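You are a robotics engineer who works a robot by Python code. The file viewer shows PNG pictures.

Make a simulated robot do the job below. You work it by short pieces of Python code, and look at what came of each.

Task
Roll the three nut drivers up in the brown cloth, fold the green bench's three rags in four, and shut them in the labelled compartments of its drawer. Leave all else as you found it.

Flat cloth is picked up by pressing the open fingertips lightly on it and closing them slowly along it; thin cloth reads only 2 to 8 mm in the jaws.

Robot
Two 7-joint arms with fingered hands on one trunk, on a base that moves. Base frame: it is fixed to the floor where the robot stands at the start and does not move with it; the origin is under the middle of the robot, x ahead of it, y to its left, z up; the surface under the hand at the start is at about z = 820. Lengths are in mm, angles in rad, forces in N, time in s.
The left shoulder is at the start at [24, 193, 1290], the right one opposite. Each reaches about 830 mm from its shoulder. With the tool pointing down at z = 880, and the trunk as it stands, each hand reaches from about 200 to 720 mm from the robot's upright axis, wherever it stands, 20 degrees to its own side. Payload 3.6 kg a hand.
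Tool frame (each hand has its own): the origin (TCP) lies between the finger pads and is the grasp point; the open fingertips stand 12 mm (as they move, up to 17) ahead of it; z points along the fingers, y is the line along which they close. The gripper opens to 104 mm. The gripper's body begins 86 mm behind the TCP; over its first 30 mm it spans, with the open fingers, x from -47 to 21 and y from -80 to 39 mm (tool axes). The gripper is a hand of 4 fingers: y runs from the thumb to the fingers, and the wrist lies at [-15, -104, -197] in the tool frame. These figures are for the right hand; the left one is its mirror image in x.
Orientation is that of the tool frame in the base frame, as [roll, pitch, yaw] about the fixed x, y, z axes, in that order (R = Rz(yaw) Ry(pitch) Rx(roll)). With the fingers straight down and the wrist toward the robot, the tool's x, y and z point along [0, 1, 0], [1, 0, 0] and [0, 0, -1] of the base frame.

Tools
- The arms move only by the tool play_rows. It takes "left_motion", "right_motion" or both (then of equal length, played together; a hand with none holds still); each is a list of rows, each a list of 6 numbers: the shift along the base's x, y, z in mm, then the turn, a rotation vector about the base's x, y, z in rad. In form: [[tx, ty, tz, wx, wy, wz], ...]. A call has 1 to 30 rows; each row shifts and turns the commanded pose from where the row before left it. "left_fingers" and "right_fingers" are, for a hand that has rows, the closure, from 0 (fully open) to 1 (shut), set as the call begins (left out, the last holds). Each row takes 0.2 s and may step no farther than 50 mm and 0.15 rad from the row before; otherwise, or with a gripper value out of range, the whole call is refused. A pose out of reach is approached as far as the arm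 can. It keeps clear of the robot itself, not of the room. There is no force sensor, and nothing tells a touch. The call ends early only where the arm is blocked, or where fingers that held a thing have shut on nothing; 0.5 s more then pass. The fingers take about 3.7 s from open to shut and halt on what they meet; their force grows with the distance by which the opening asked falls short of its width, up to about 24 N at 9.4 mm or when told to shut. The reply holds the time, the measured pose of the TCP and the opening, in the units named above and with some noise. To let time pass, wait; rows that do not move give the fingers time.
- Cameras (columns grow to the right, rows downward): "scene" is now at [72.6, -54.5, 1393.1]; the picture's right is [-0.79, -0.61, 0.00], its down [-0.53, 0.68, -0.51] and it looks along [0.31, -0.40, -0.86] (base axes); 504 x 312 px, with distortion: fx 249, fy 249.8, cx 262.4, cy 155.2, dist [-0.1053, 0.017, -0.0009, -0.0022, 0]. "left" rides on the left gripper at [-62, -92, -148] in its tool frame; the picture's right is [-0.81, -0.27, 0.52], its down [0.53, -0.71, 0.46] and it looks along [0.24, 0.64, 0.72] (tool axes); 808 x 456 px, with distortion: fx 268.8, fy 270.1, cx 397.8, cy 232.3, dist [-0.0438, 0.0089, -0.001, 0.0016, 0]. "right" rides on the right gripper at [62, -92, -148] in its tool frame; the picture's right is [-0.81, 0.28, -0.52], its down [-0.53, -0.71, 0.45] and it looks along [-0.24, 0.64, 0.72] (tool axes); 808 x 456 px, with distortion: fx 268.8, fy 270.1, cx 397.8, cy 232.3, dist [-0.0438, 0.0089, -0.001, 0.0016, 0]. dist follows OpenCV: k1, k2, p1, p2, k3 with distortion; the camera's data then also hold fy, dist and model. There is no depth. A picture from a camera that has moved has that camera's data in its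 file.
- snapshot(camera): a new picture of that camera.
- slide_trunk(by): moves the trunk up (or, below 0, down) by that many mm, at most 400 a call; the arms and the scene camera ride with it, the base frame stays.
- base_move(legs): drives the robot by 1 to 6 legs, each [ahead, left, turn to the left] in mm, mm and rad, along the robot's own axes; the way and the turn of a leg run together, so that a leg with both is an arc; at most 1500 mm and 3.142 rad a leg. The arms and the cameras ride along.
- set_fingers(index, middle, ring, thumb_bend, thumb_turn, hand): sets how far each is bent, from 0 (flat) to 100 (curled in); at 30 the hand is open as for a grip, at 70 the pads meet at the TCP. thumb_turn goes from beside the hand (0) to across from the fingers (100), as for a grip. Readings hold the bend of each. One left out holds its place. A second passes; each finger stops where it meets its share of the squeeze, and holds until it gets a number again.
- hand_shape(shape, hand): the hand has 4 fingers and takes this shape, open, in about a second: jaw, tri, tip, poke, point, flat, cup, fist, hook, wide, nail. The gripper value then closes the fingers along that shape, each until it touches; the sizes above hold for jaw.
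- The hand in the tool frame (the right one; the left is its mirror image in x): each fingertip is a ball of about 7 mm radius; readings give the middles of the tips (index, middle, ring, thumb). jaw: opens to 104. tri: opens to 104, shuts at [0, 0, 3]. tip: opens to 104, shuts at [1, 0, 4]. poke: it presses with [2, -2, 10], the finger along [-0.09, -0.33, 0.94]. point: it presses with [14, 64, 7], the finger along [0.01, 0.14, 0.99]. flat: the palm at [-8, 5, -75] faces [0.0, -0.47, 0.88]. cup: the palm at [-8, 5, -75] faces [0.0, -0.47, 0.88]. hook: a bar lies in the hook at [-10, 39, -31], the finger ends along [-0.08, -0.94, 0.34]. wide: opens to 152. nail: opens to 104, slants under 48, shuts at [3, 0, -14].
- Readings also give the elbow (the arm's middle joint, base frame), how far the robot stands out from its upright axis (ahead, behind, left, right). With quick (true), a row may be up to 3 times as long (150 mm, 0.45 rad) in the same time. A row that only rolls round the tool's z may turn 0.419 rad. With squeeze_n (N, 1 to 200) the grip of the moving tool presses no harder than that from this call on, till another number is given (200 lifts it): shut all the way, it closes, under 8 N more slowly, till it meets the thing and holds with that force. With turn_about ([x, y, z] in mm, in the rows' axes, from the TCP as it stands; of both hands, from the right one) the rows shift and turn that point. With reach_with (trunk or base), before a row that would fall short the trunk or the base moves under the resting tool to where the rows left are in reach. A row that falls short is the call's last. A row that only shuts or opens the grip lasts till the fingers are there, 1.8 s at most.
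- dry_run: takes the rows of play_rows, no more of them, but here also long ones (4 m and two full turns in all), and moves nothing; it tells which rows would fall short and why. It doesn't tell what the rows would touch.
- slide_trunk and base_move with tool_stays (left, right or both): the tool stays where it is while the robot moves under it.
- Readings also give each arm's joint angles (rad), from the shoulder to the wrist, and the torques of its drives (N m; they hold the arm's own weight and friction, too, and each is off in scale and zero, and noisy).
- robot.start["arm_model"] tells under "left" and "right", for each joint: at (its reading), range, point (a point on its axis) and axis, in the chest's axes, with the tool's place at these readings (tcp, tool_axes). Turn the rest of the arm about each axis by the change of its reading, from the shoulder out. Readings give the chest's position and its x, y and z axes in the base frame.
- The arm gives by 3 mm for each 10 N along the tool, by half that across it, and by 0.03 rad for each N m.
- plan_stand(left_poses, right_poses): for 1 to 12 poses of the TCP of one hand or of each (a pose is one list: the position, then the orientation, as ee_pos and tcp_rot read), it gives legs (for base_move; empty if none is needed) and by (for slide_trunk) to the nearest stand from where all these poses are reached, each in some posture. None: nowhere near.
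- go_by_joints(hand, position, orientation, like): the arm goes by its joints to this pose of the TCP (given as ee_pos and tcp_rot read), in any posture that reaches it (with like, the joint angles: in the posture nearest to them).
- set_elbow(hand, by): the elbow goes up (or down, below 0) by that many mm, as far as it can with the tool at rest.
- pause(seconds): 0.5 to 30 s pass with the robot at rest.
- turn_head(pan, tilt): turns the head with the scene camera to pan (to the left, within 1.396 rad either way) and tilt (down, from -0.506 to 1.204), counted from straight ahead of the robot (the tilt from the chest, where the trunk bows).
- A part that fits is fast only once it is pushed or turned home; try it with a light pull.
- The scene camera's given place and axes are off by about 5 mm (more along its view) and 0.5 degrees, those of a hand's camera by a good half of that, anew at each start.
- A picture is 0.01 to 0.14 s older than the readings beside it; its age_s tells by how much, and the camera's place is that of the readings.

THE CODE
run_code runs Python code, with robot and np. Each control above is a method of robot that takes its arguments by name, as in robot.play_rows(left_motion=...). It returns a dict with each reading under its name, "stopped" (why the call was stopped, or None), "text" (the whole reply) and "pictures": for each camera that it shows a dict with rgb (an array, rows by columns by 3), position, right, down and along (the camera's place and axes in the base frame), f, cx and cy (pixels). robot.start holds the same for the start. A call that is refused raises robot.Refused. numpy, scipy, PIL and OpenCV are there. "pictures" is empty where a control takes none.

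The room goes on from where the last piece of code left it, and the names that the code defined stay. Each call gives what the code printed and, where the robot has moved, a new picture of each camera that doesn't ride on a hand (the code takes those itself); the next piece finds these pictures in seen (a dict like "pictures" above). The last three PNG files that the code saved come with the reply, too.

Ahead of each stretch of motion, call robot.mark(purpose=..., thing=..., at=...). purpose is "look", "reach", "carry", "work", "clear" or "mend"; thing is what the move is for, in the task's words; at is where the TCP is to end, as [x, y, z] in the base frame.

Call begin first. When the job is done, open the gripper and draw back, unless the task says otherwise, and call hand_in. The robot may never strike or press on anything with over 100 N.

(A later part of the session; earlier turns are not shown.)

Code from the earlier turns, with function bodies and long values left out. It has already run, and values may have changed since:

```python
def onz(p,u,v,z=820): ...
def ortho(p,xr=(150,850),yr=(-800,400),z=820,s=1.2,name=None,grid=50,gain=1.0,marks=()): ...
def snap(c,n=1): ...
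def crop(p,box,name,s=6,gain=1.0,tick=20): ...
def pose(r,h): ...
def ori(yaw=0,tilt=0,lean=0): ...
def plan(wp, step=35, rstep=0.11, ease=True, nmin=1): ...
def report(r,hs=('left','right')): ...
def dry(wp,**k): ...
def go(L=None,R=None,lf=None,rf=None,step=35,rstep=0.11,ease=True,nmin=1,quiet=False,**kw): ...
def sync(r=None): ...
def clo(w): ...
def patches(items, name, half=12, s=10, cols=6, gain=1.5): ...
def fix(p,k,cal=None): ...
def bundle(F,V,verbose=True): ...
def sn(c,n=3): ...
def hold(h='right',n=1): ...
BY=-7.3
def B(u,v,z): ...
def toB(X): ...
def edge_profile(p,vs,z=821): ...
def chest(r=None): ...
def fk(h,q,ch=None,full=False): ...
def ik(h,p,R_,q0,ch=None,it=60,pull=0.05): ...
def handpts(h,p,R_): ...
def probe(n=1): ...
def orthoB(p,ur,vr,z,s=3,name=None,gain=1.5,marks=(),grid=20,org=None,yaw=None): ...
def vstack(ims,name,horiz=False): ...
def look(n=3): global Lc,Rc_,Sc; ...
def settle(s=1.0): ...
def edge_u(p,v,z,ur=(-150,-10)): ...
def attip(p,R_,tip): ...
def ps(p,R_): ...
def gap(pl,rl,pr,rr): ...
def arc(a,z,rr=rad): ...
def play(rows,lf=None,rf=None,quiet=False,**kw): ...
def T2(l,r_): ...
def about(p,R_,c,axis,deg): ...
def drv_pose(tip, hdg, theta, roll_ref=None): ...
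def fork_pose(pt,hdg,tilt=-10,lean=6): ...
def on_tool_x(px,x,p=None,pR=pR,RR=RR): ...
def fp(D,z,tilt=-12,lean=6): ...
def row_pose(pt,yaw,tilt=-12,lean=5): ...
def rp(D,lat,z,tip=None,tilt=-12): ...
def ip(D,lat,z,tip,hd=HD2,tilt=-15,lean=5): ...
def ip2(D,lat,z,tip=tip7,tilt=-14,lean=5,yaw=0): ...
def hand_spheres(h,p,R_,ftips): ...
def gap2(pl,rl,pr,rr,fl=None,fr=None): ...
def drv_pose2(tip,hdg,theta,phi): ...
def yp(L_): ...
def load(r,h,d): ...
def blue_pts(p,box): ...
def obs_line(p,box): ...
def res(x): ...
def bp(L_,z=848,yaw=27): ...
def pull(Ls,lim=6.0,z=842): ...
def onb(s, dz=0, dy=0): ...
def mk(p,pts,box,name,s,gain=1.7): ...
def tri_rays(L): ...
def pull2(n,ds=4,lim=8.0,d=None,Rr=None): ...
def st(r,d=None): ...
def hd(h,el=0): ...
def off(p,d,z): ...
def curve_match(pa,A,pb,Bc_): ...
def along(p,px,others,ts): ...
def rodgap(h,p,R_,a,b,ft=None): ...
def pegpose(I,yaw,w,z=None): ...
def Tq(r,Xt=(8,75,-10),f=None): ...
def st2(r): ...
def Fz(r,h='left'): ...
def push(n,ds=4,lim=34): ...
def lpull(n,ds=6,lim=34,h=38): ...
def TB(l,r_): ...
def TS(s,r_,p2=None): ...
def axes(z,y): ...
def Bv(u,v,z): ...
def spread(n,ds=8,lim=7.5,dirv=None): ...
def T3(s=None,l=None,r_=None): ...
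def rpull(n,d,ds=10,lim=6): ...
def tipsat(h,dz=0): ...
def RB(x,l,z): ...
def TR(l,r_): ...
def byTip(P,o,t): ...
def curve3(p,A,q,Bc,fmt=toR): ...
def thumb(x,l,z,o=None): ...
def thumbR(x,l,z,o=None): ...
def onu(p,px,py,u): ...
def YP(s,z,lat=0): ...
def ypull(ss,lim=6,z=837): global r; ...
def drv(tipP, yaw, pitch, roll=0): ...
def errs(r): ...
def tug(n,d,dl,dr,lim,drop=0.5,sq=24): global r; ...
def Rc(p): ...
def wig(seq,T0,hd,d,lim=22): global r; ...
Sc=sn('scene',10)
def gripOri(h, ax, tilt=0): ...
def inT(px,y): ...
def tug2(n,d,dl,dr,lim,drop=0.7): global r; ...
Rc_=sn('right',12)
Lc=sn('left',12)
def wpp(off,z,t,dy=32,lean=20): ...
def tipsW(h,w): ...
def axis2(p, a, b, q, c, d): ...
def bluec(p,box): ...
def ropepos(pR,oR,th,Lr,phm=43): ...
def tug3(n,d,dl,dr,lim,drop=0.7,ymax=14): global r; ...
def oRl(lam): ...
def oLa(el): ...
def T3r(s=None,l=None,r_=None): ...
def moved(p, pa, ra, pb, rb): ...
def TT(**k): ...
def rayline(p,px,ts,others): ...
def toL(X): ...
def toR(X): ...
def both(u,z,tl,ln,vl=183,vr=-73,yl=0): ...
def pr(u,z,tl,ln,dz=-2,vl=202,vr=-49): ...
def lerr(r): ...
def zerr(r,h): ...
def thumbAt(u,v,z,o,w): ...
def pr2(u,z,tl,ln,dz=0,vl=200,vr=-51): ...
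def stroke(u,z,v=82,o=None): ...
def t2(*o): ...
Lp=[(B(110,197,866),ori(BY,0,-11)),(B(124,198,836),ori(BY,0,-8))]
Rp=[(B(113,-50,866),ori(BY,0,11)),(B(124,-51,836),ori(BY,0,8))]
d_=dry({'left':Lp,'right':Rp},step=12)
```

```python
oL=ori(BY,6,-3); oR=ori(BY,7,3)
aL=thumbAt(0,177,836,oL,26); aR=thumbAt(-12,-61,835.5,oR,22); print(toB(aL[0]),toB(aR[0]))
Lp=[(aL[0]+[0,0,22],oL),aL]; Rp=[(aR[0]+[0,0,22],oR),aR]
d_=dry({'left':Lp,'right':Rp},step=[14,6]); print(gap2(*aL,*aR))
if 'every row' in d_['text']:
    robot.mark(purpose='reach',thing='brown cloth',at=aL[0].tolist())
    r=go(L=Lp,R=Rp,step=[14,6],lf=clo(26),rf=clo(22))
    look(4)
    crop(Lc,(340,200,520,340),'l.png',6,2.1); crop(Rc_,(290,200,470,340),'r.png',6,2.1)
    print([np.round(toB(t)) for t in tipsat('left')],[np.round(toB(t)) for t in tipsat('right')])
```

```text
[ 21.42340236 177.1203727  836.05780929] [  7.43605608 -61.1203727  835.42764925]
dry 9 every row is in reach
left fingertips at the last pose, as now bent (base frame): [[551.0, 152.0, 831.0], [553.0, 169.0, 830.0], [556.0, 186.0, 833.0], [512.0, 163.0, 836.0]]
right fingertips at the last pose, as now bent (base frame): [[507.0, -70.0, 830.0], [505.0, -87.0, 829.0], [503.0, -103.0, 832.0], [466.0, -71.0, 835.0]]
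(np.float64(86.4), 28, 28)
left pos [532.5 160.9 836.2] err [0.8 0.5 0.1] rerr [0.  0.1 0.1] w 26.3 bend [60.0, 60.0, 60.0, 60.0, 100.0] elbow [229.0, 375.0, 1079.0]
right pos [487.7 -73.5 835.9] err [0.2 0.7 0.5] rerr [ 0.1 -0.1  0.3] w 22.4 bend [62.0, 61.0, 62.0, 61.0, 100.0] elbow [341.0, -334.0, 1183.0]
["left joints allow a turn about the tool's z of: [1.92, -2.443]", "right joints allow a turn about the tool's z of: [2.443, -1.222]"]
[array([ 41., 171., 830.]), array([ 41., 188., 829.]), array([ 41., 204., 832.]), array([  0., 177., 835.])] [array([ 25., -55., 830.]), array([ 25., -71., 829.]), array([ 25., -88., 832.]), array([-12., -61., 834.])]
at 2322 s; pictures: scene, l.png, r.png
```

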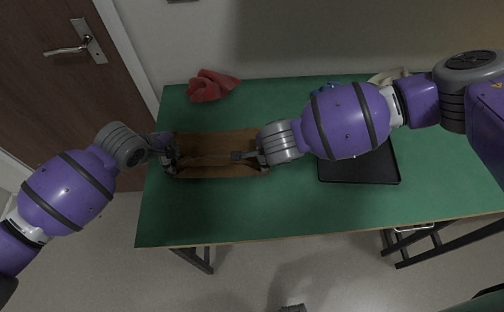

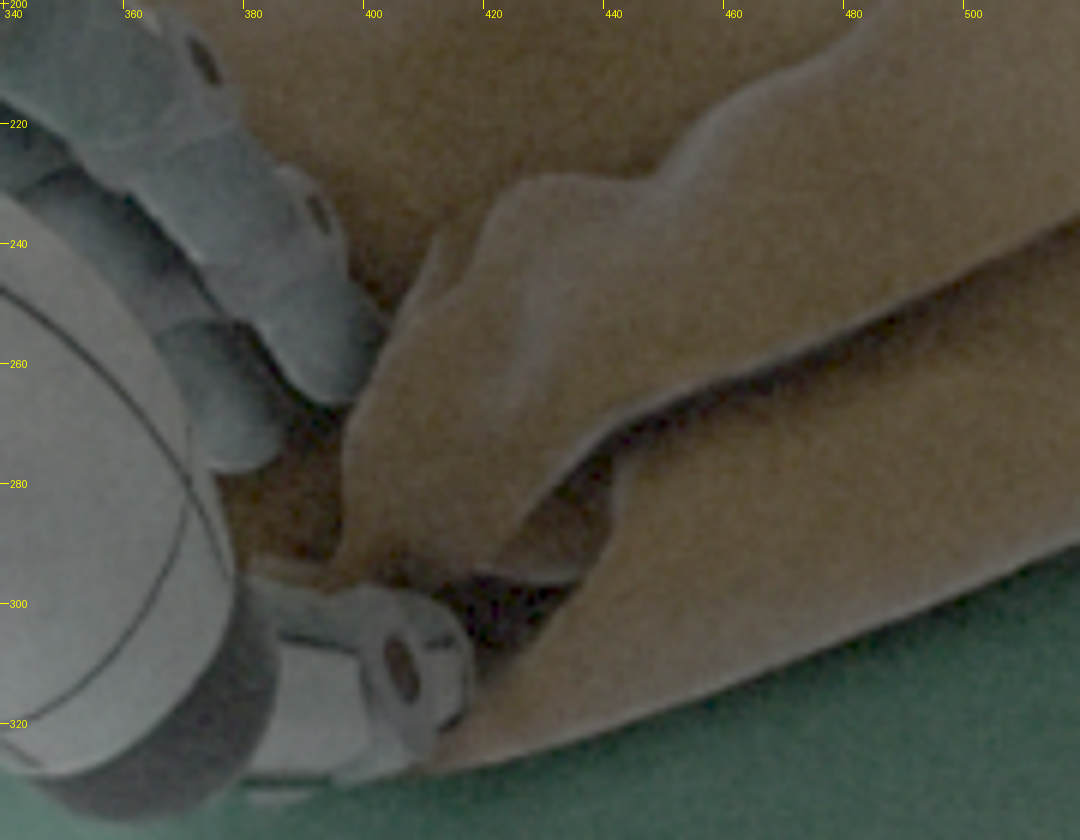

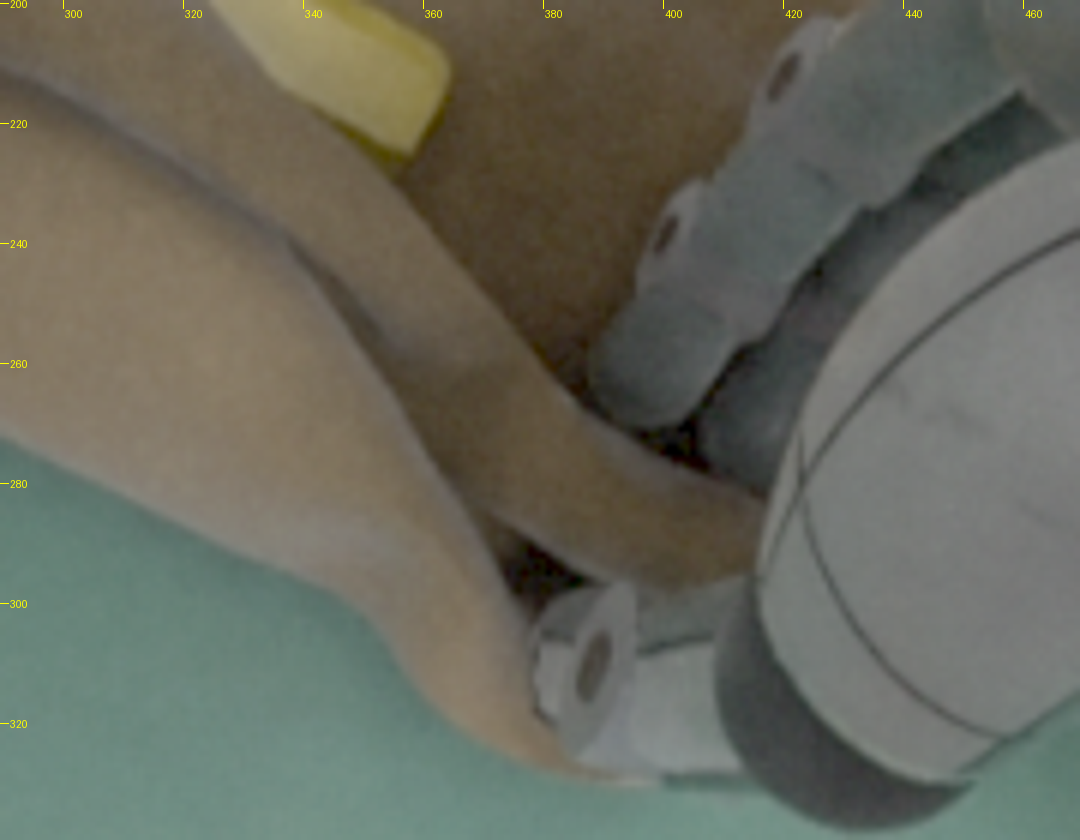

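```python
robot.mark(purpose='mend',thing='brown cloth',at=B(24,180,868).tolist())
r=go(L=[(B(20,175,836),ori(BY,3,-3))],R=[(B(5,-61,835.5),ori(BY,4,3))],nmin=7,step=2,lf=1,rf=1,squeeze_n=16)
r=go(L=[(B(24,180,868),ori(BY,0,-8))],R=[(B(14,-60,868),ori(BY,0,8))],step=7)
look(4)
crop(Lc,(380,130,808,400),'l.png',3,1.9); crop(Rc_,(30,130,470,400),'r.png',3,1.9)
```

```text
left pos [530.9 158.9 836.9] err [0.9 0.5 0.9] rerr [-0.3 -0.1 -0. ] w 0.0 bend [67.0, 71.0, 72.0, 70.0, 100.0] elbow [219.0, 379.0, 1076.0]
right pos [484.9 -72.7 836.1] err [-0.2  1.   0.6] rerr [-0.1  0.1  0.1] w 0.0 bend [70.0, 70.0, 72.0, 70.0, 100.0] elbow [340.0, -333.0, 1181.0]
["left joints allow a turn about the tool's z of: [2.094, -2.618]", "right joints allow a turn about the tool's z of: [2.094, -6.283]"]
left pos [535.3 162.8 867.9] err [ 0.7 -0.1 -0.1] rerr [0.1 0.2 0. ] w 0.0 bend [66.0, 70.0, 72.0, 70.0, 100.0] elbow [211.0, 396.0, 1087.0]
right pos [493.5 -73.1 868.4] err [-0.7  0.8  0.4] rerr [-0.  -0.2  0.3] w 0.0 bend [70.0, 70.0, 72.0, 70.0, 100.0] elbow [329.0, -356.0, 1189.0]
["left joints allow a turn about the tool's z of: [2.443, -2.793]", "right joints allow a turn about the tool's z of: [1.92, -6.283]"]
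at 2325 s; pictures: scene, l.png, r.png
```

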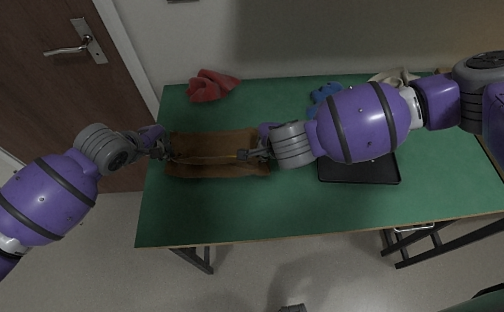

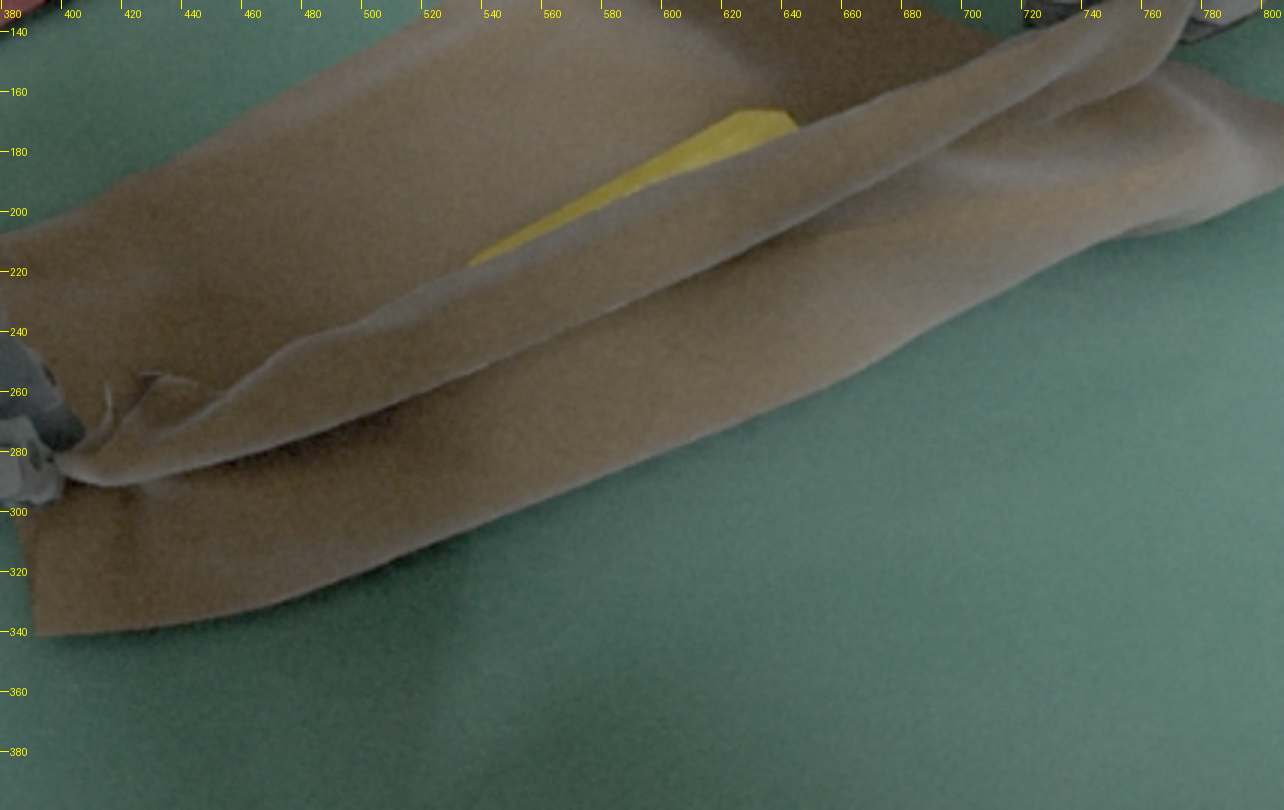

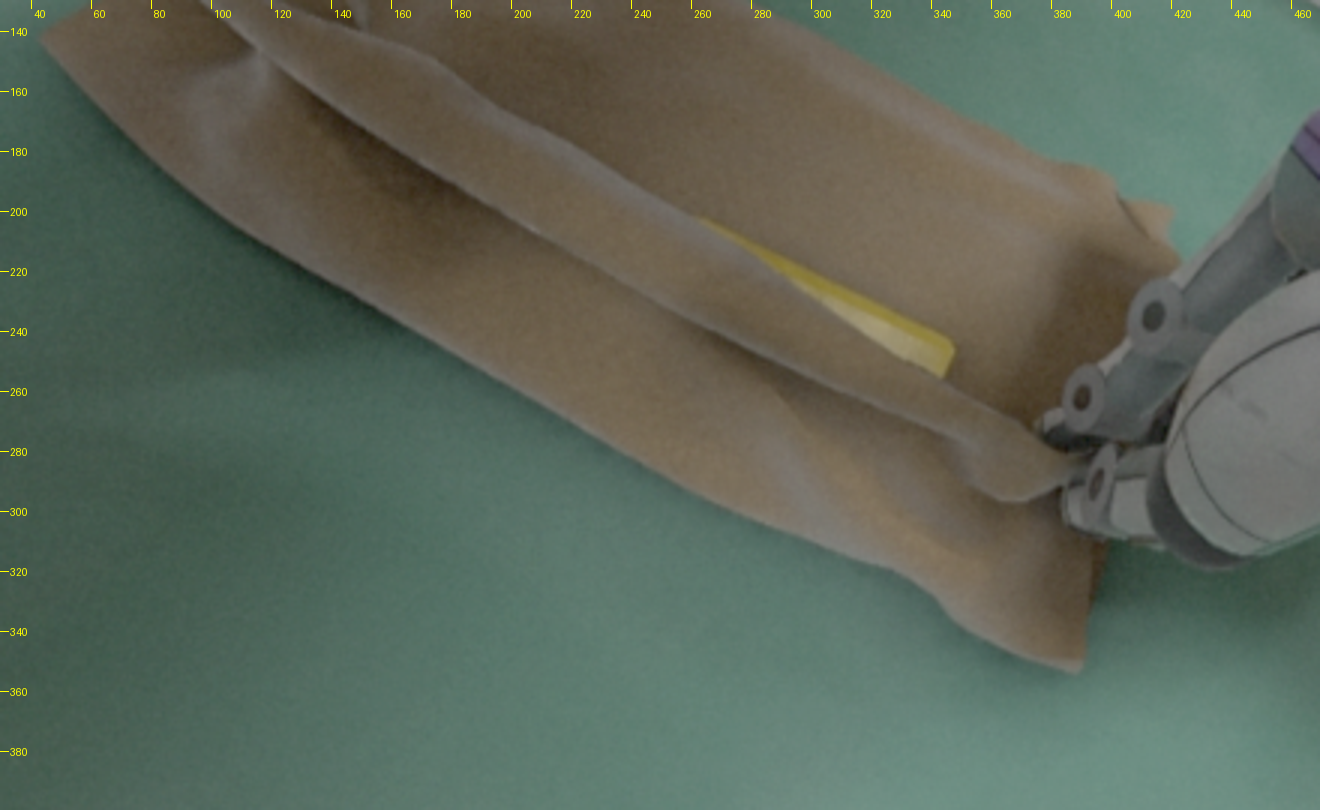

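```python
robot.mark(purpose='mend',thing='brown cloth',at=B(62,184,876).tolist())
r=go(L=[(B(40,183,878),ori(BY,4,-10)),(B(62,184,876),ori(BY,8,-10))],R=[(B(36,-60,878),ori(BY,4,10)),(B(62,-60,876),ori(BY,8,10))],step=7)
look(4)
crop(Lc,(380,130,808,440),'l.png',3,1.9); crop(Rc_,(30,130,470,440),'r.png',3,1.9); orthoB(Sc,(-60,180),(-110,260),835,3,'s.png')
```

```text
left pos [573.6 162.4 876.3] err [0.8 0.4 0.3] rerr [-0.  -0.1  0.2] w 0.0 bend [65.0, 70.0, 72.0, 70.0, 100.0] elbow [257.0, 372.0, 1100.0]
right pos [541.4 -79.  875.6] err [-0.4  1.  -0.4] rerr [-0.2 -0.3  0.3] w 0.0 bend [70.0, 70.0, 72.0, 70.0, 100.0] elbow [343.0, -348.0, 1212.0]
["left joints allow a turn about the tool's z of: [1.396, -2.094]", "right joints allow a turn about the tool's z of: [2.094, -0.873]"]
at 2328 s; pictures: scene, l.png, r.png, s.png
```

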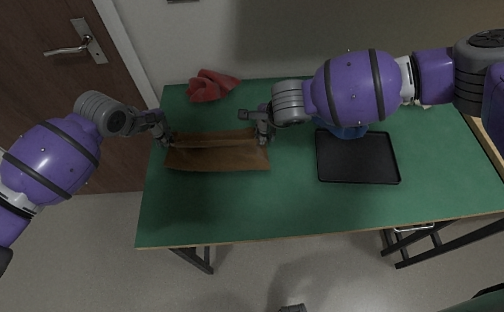

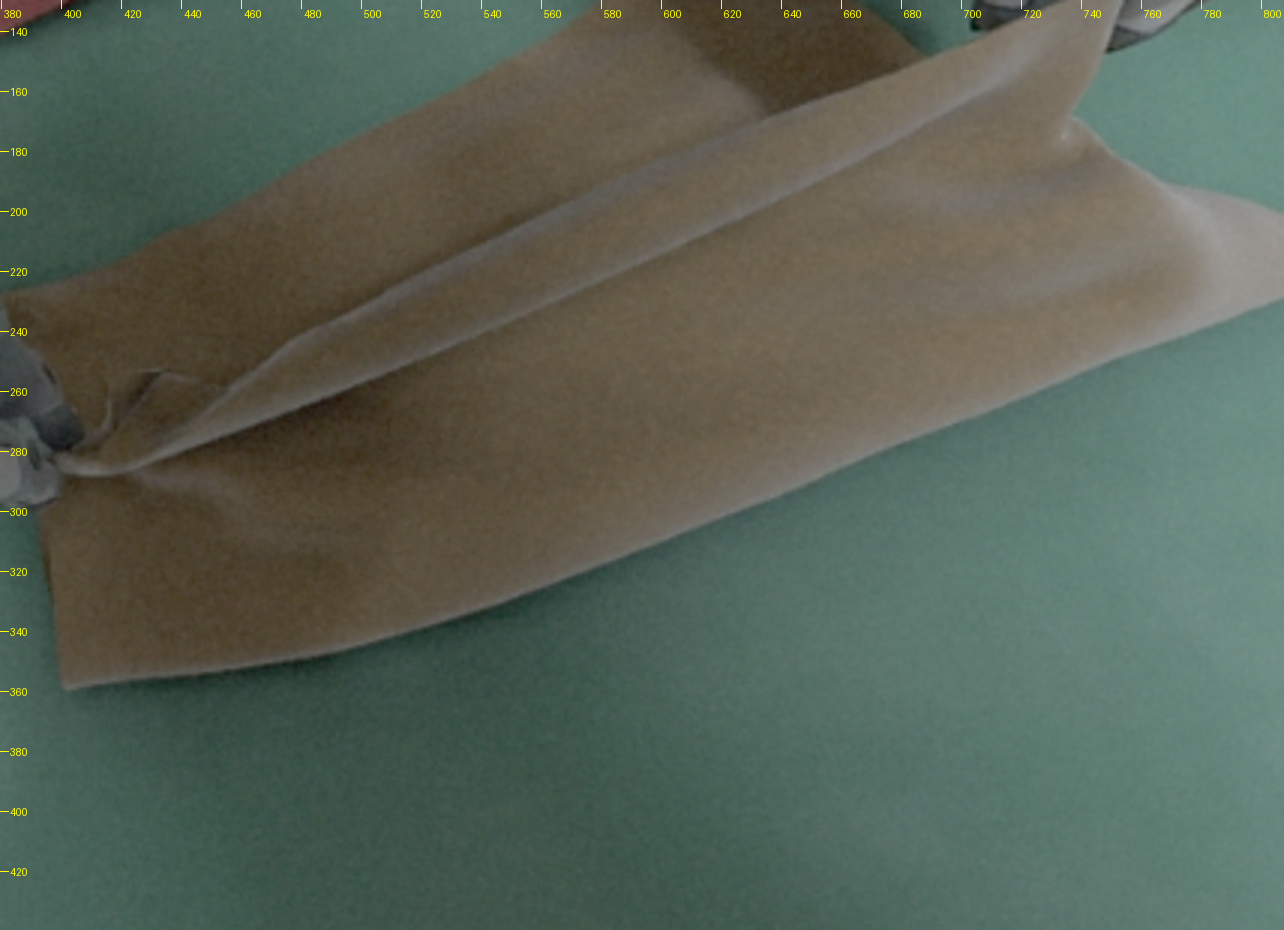

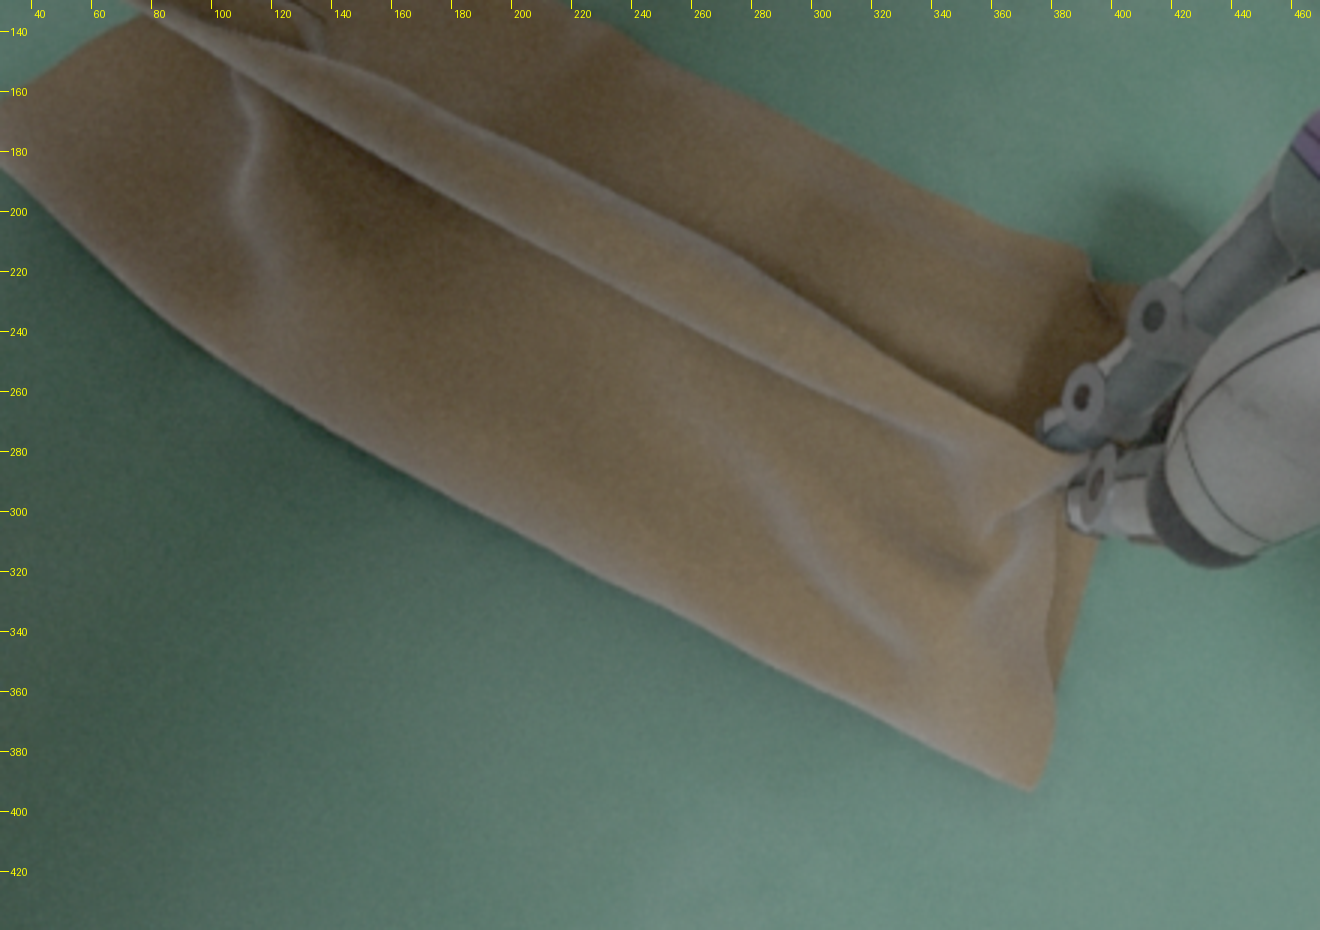

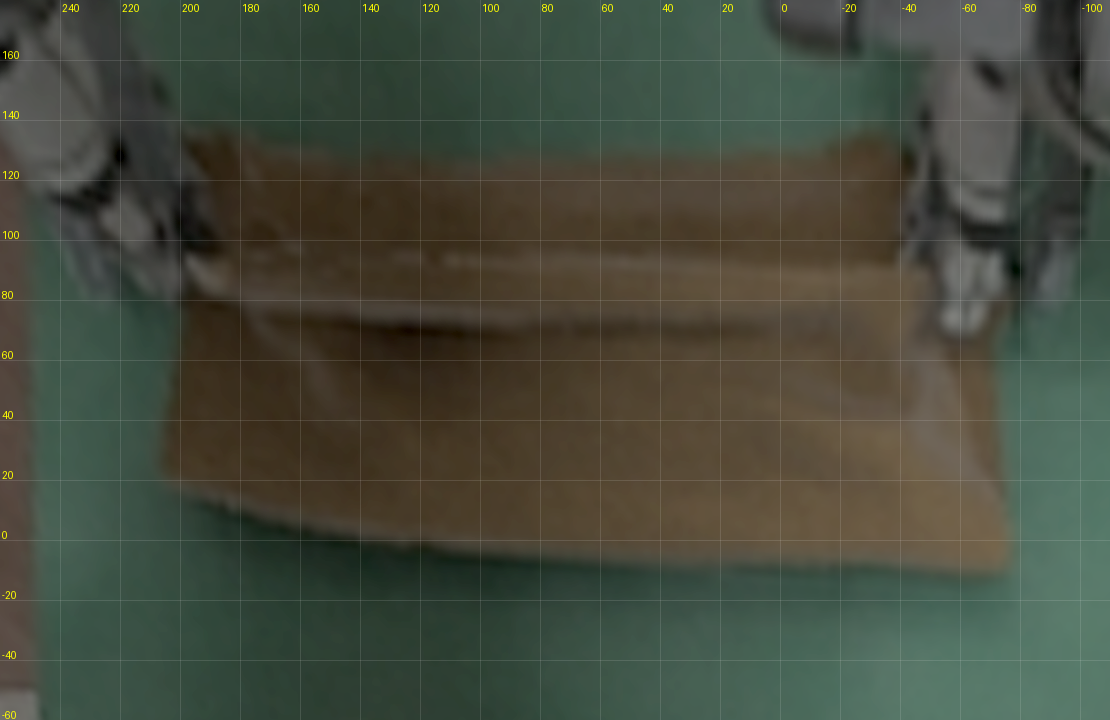

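```python
robot.mark(purpose='mend',thing='brown cloth',at=B(78,184,836).tolist())
r=go(L=[(B(58,184,856),ori(BY,8,-9)),(B(68,184,843),ori(BY,6,-7)),(B(77,184,837),ori(BY,4,-6))],R=[(B(56,-60,856),ori(BY,8,9)),(B(66,-60,843),ori(BY,6,7)),(B(76,-60,837),ori(BY,4,6))],step=6)
look(3)
crop(Lc,(380,130,808,440),'l.png',3,1.9); crop(Rc_,(30,130,470,440),'r.png',3,1.9); orthoB(Sc,(-60,180),(-110,260),835,3,'s.png')
```

```text
left pos [588.2 160.1 837.4] err [ 0.5 -0.   0.4] rerr [-0.2  0.1  0. ] w 0.0 bend [65.0, 70.0, 72.0, 70.0, 100.0] elbow [258.0, 354.0, 1084.0]
right pos [555.1 -81.  836.9] err [-0.6  0.8 -0.1] rerr [ 0.1 -0.2  0.2] w 0.0 bend [70.0, 70.0, 72.0, 70.0, 100.0] elbow [348.0, -325.0, 1189.0]
["left joints allow a turn about the tool's z of: [1.396, -1.92]", "right joints allow a turn about the tool's z of: [1.745, -1.047]"]
at 2330 s; pictures: scene, l.png, r.png, s.png
```

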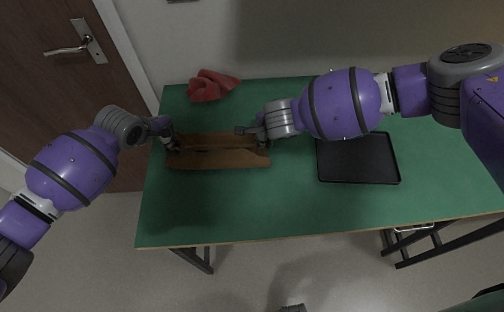

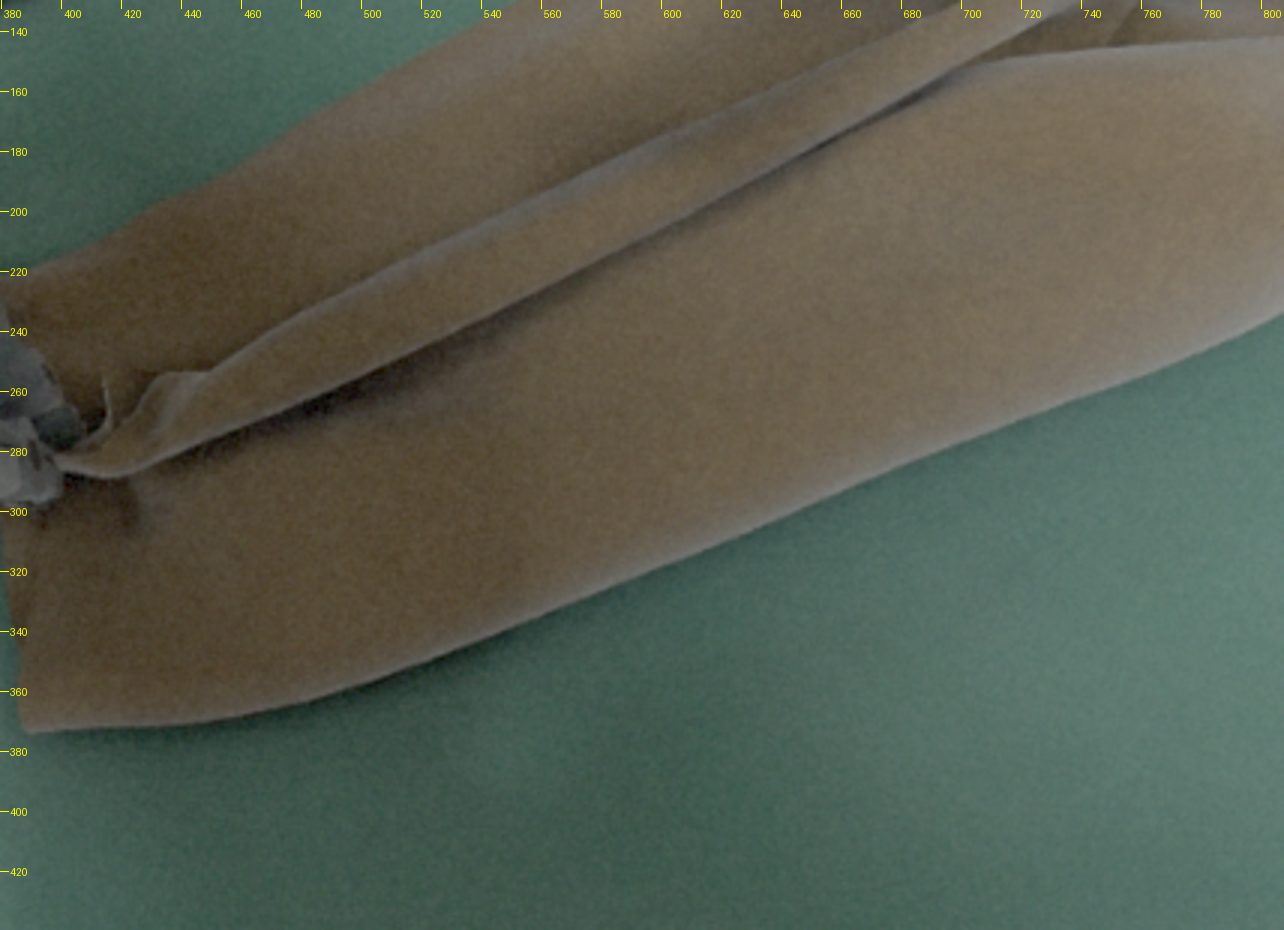

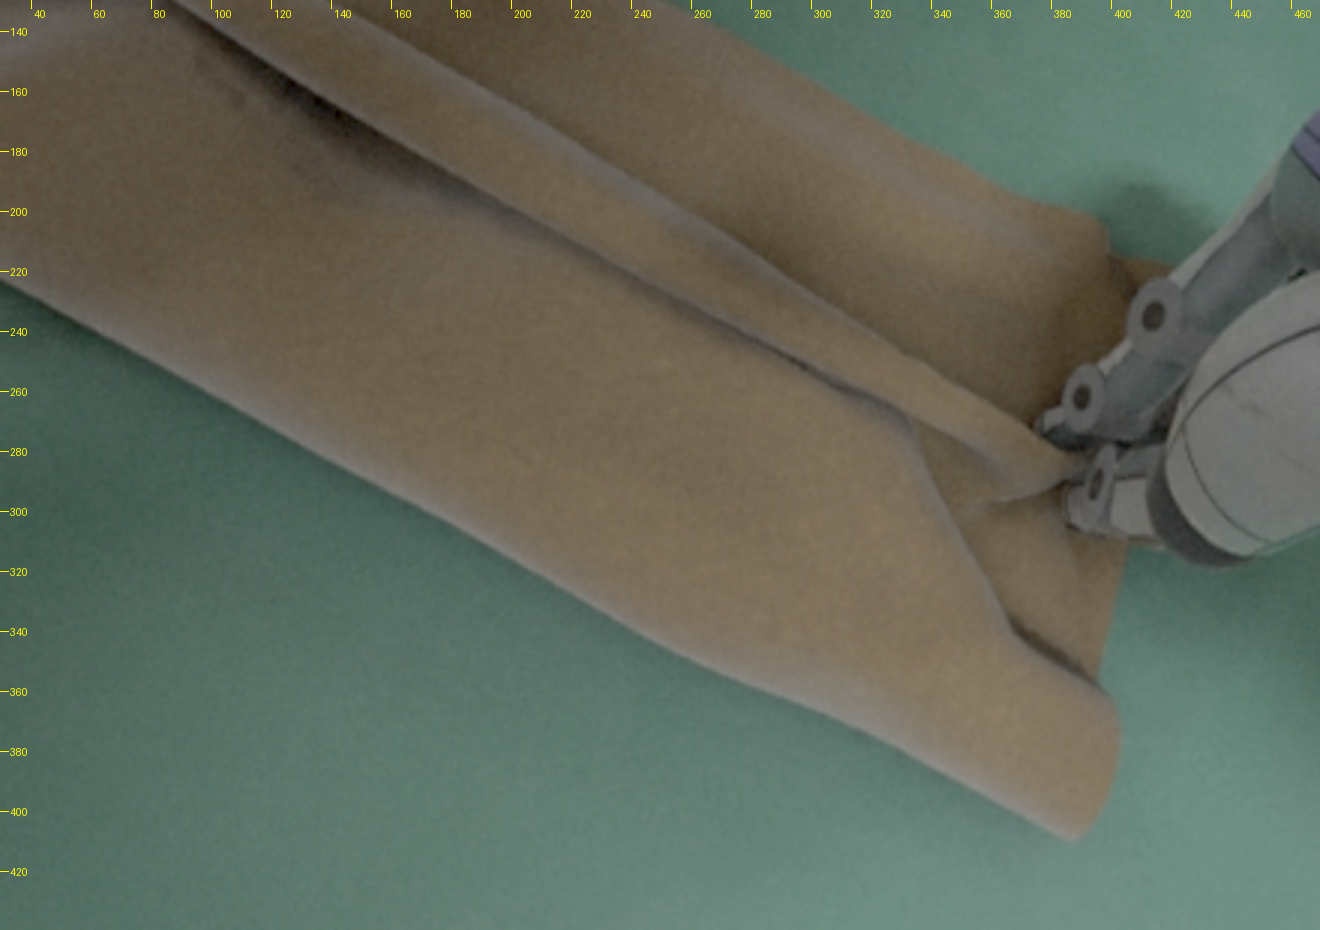

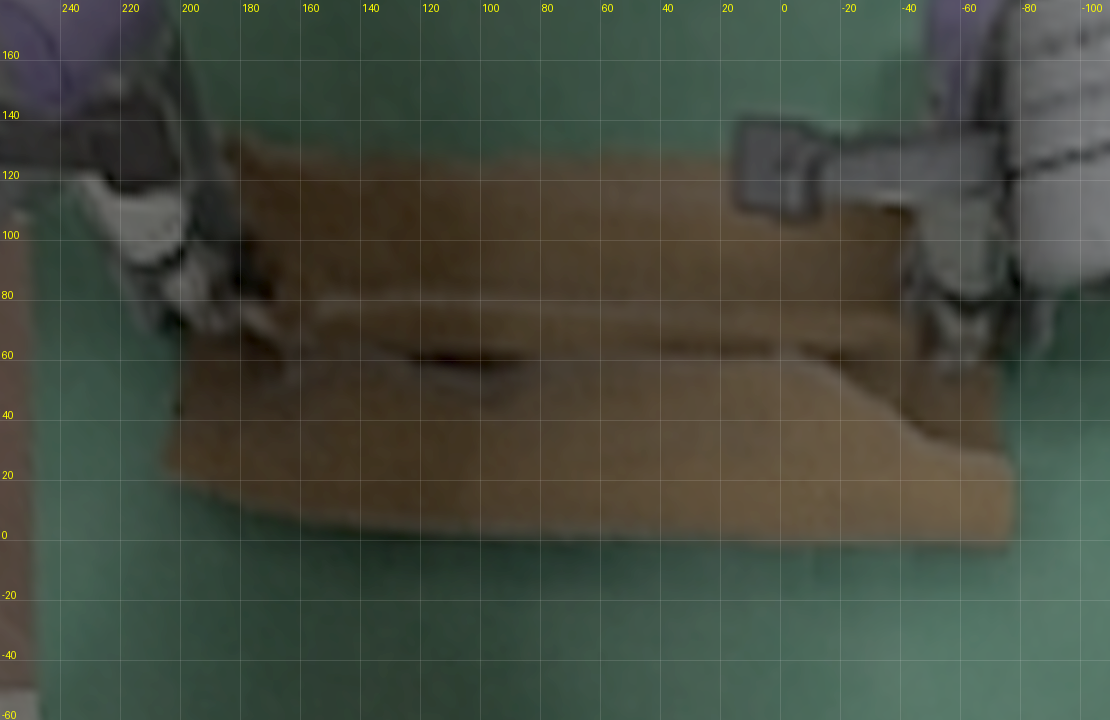

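```python
robot.mark(purpose='clear',thing='brown cloth',at=B(80,188,870).tolist())
r=go(L=[(B(80,185,838),ori(BY,4,-6))],R=[(B(79,-61,838),ori(BY,4,6))],step=2,nmin=5,lf=clo(24),rf=clo(24),quiet=True)
robot.mark(purpose='reach',thing='brown cloth',at=B(122,188,880).tolist())
r=go(L=[(B(82,192,868),ori(BY,2,-6)),(B(120,188,882),ori(BY,-3,-4))],R=[(B(81,-68,868),ori(BY,2,6)),(B(120,-50,882),ori(BY,-3,4))],step=[9,14],lf=clo(36),rf=clo(36))
look(4)
crop(Lc,(380,180,808,456),'l.png',3,1.9); crop(Rc_,(30,180,470,456),'r.png',3,1.9); orthoB(Sc,(-60,180),(-110,260),830,3,'s.png')
```

```text
left pos [631.9 159.2 882.7] err [1.1 0.6 0.7] rerr [-0.1 -0.1 -0.1] w 35.6 bend [56.0, 56.0, 56.0, 56.0, 100.0] elbow [272.0, 348.0, 1094.0]
right pos [599.8 -76.4 882.2] err [-0.8  1.   0.2] rerr [0.1 0.1 0.2] w 35.8 bend [56.0, 56.0, 56.0, 56.0, 100.0] elbow [358.0, -315.0, 1207.0]
["left joints allow a turn about the tool's z of: [1.396, -1.92]", "right joints allow a turn about the tool's z of: [1.745, -1.047]"]
at 2334 s; pictures: scene, l.png, r.png, s.png
```

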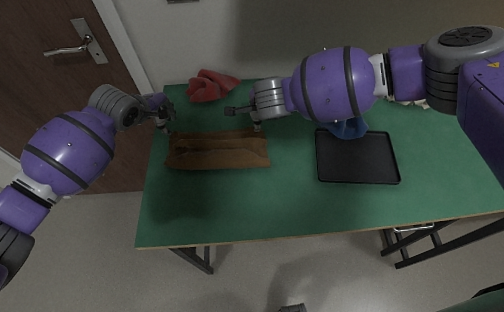

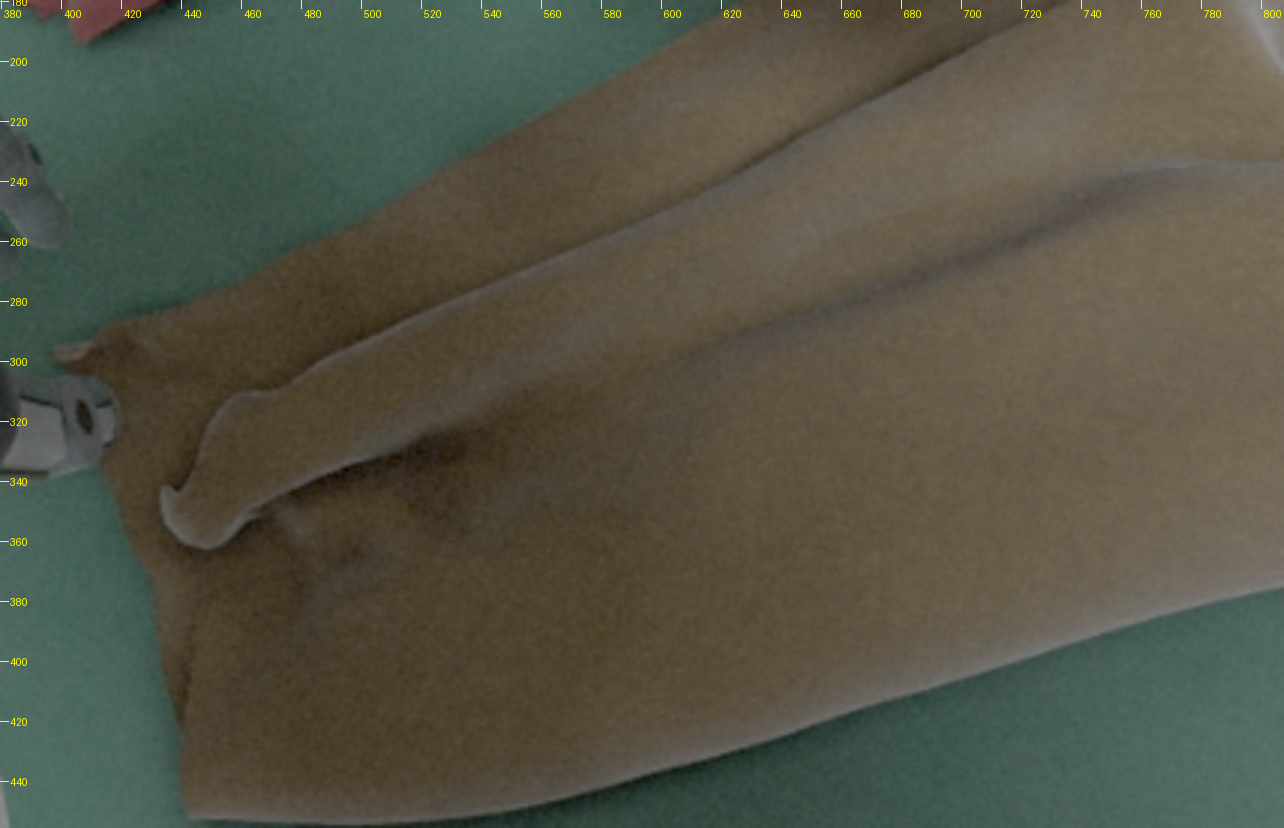

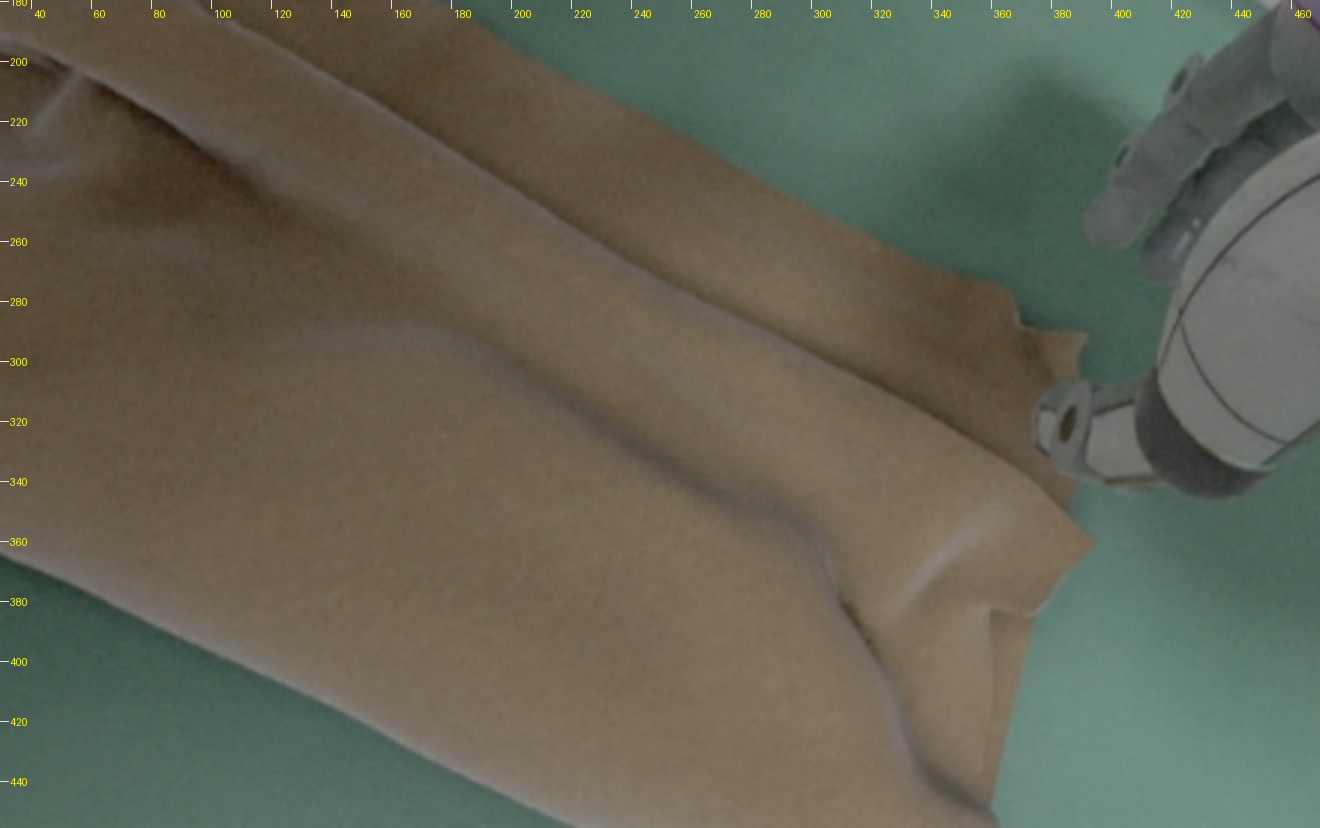

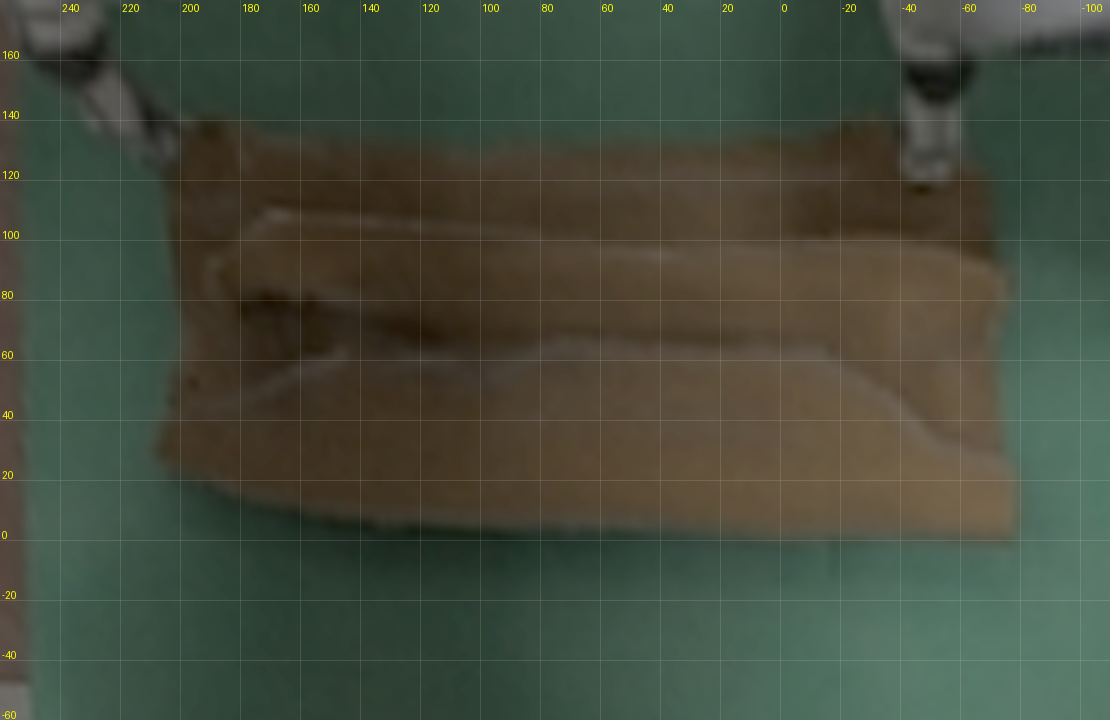

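```python
for n,c,px in [('Lc hem',Lc,(415,288)),('Lc hem',Lc,(440,281)),('Lc ear',Lc,(398,297)),('Lc side',Lc,(414,330)),('Lc crease',Lc,(460,311)),('Lc creaseL',Lc,(436,343)),('R hem',Rc_,(340,269)),('R hump',Rc_,(367,277)),('R notch',Rc_,(369,289)),('R corner',Rc_,(392,291)),('R crease',Rc_,(360,330))]:
    print(n,px,[np.round(toB(onz(c,px[0],px[1],z))[:2]).tolist() for z in (822,830,838)])
crop(Lc,(380,90,808,300),'l.png',3,1.9); crop(Rc_,(0,90,430,320),'r.png',3,1.9)
```

```text
Lc hem (415, 288) [[147.0, 192.0], [142.0, 189.0], [137.0, 187.0]]
Lc hem (440, 281) [[141.0, 168.0], [136.0, 166.0], [132.0, 165.0]]
Lc ear (398, 297) [[147.0, 210.0], [142.0, 207.0], [137.0, 204.0]]
Lc side (414, 330) [[111.0, 205.0], [108.0, 202.0], [104.0, 199.0]]
Lc crease (460, 311) [[108.0, 163.0], [105.0, 162.0], [101.0, 161.0]]
Lc creaseL (436, 343) [[94.0, 191.0], [91.0, 189.0], [88.0, 186.0]]
R hem (340, 269) [[142.0, -13.0], [137.0, -13.0], [132.0, -12.0]]
R hump (367, 277) [[148.0, -38.0], [143.0, -37.0], [138.0, -35.0]]
R notch (369, 289) [[138.0, -44.0], [133.0, -42.0], [129.0, -41.0]]
R corner (392, 291) [[148.0, -65.0], [143.0, -63.0], [138.0, -60.0]]
R crease (360, 330) [[101.0, -50.0], [98.0, -48.0], [95.0, -46.0]]
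at 2334 s; pictures: l.png, r.png
```

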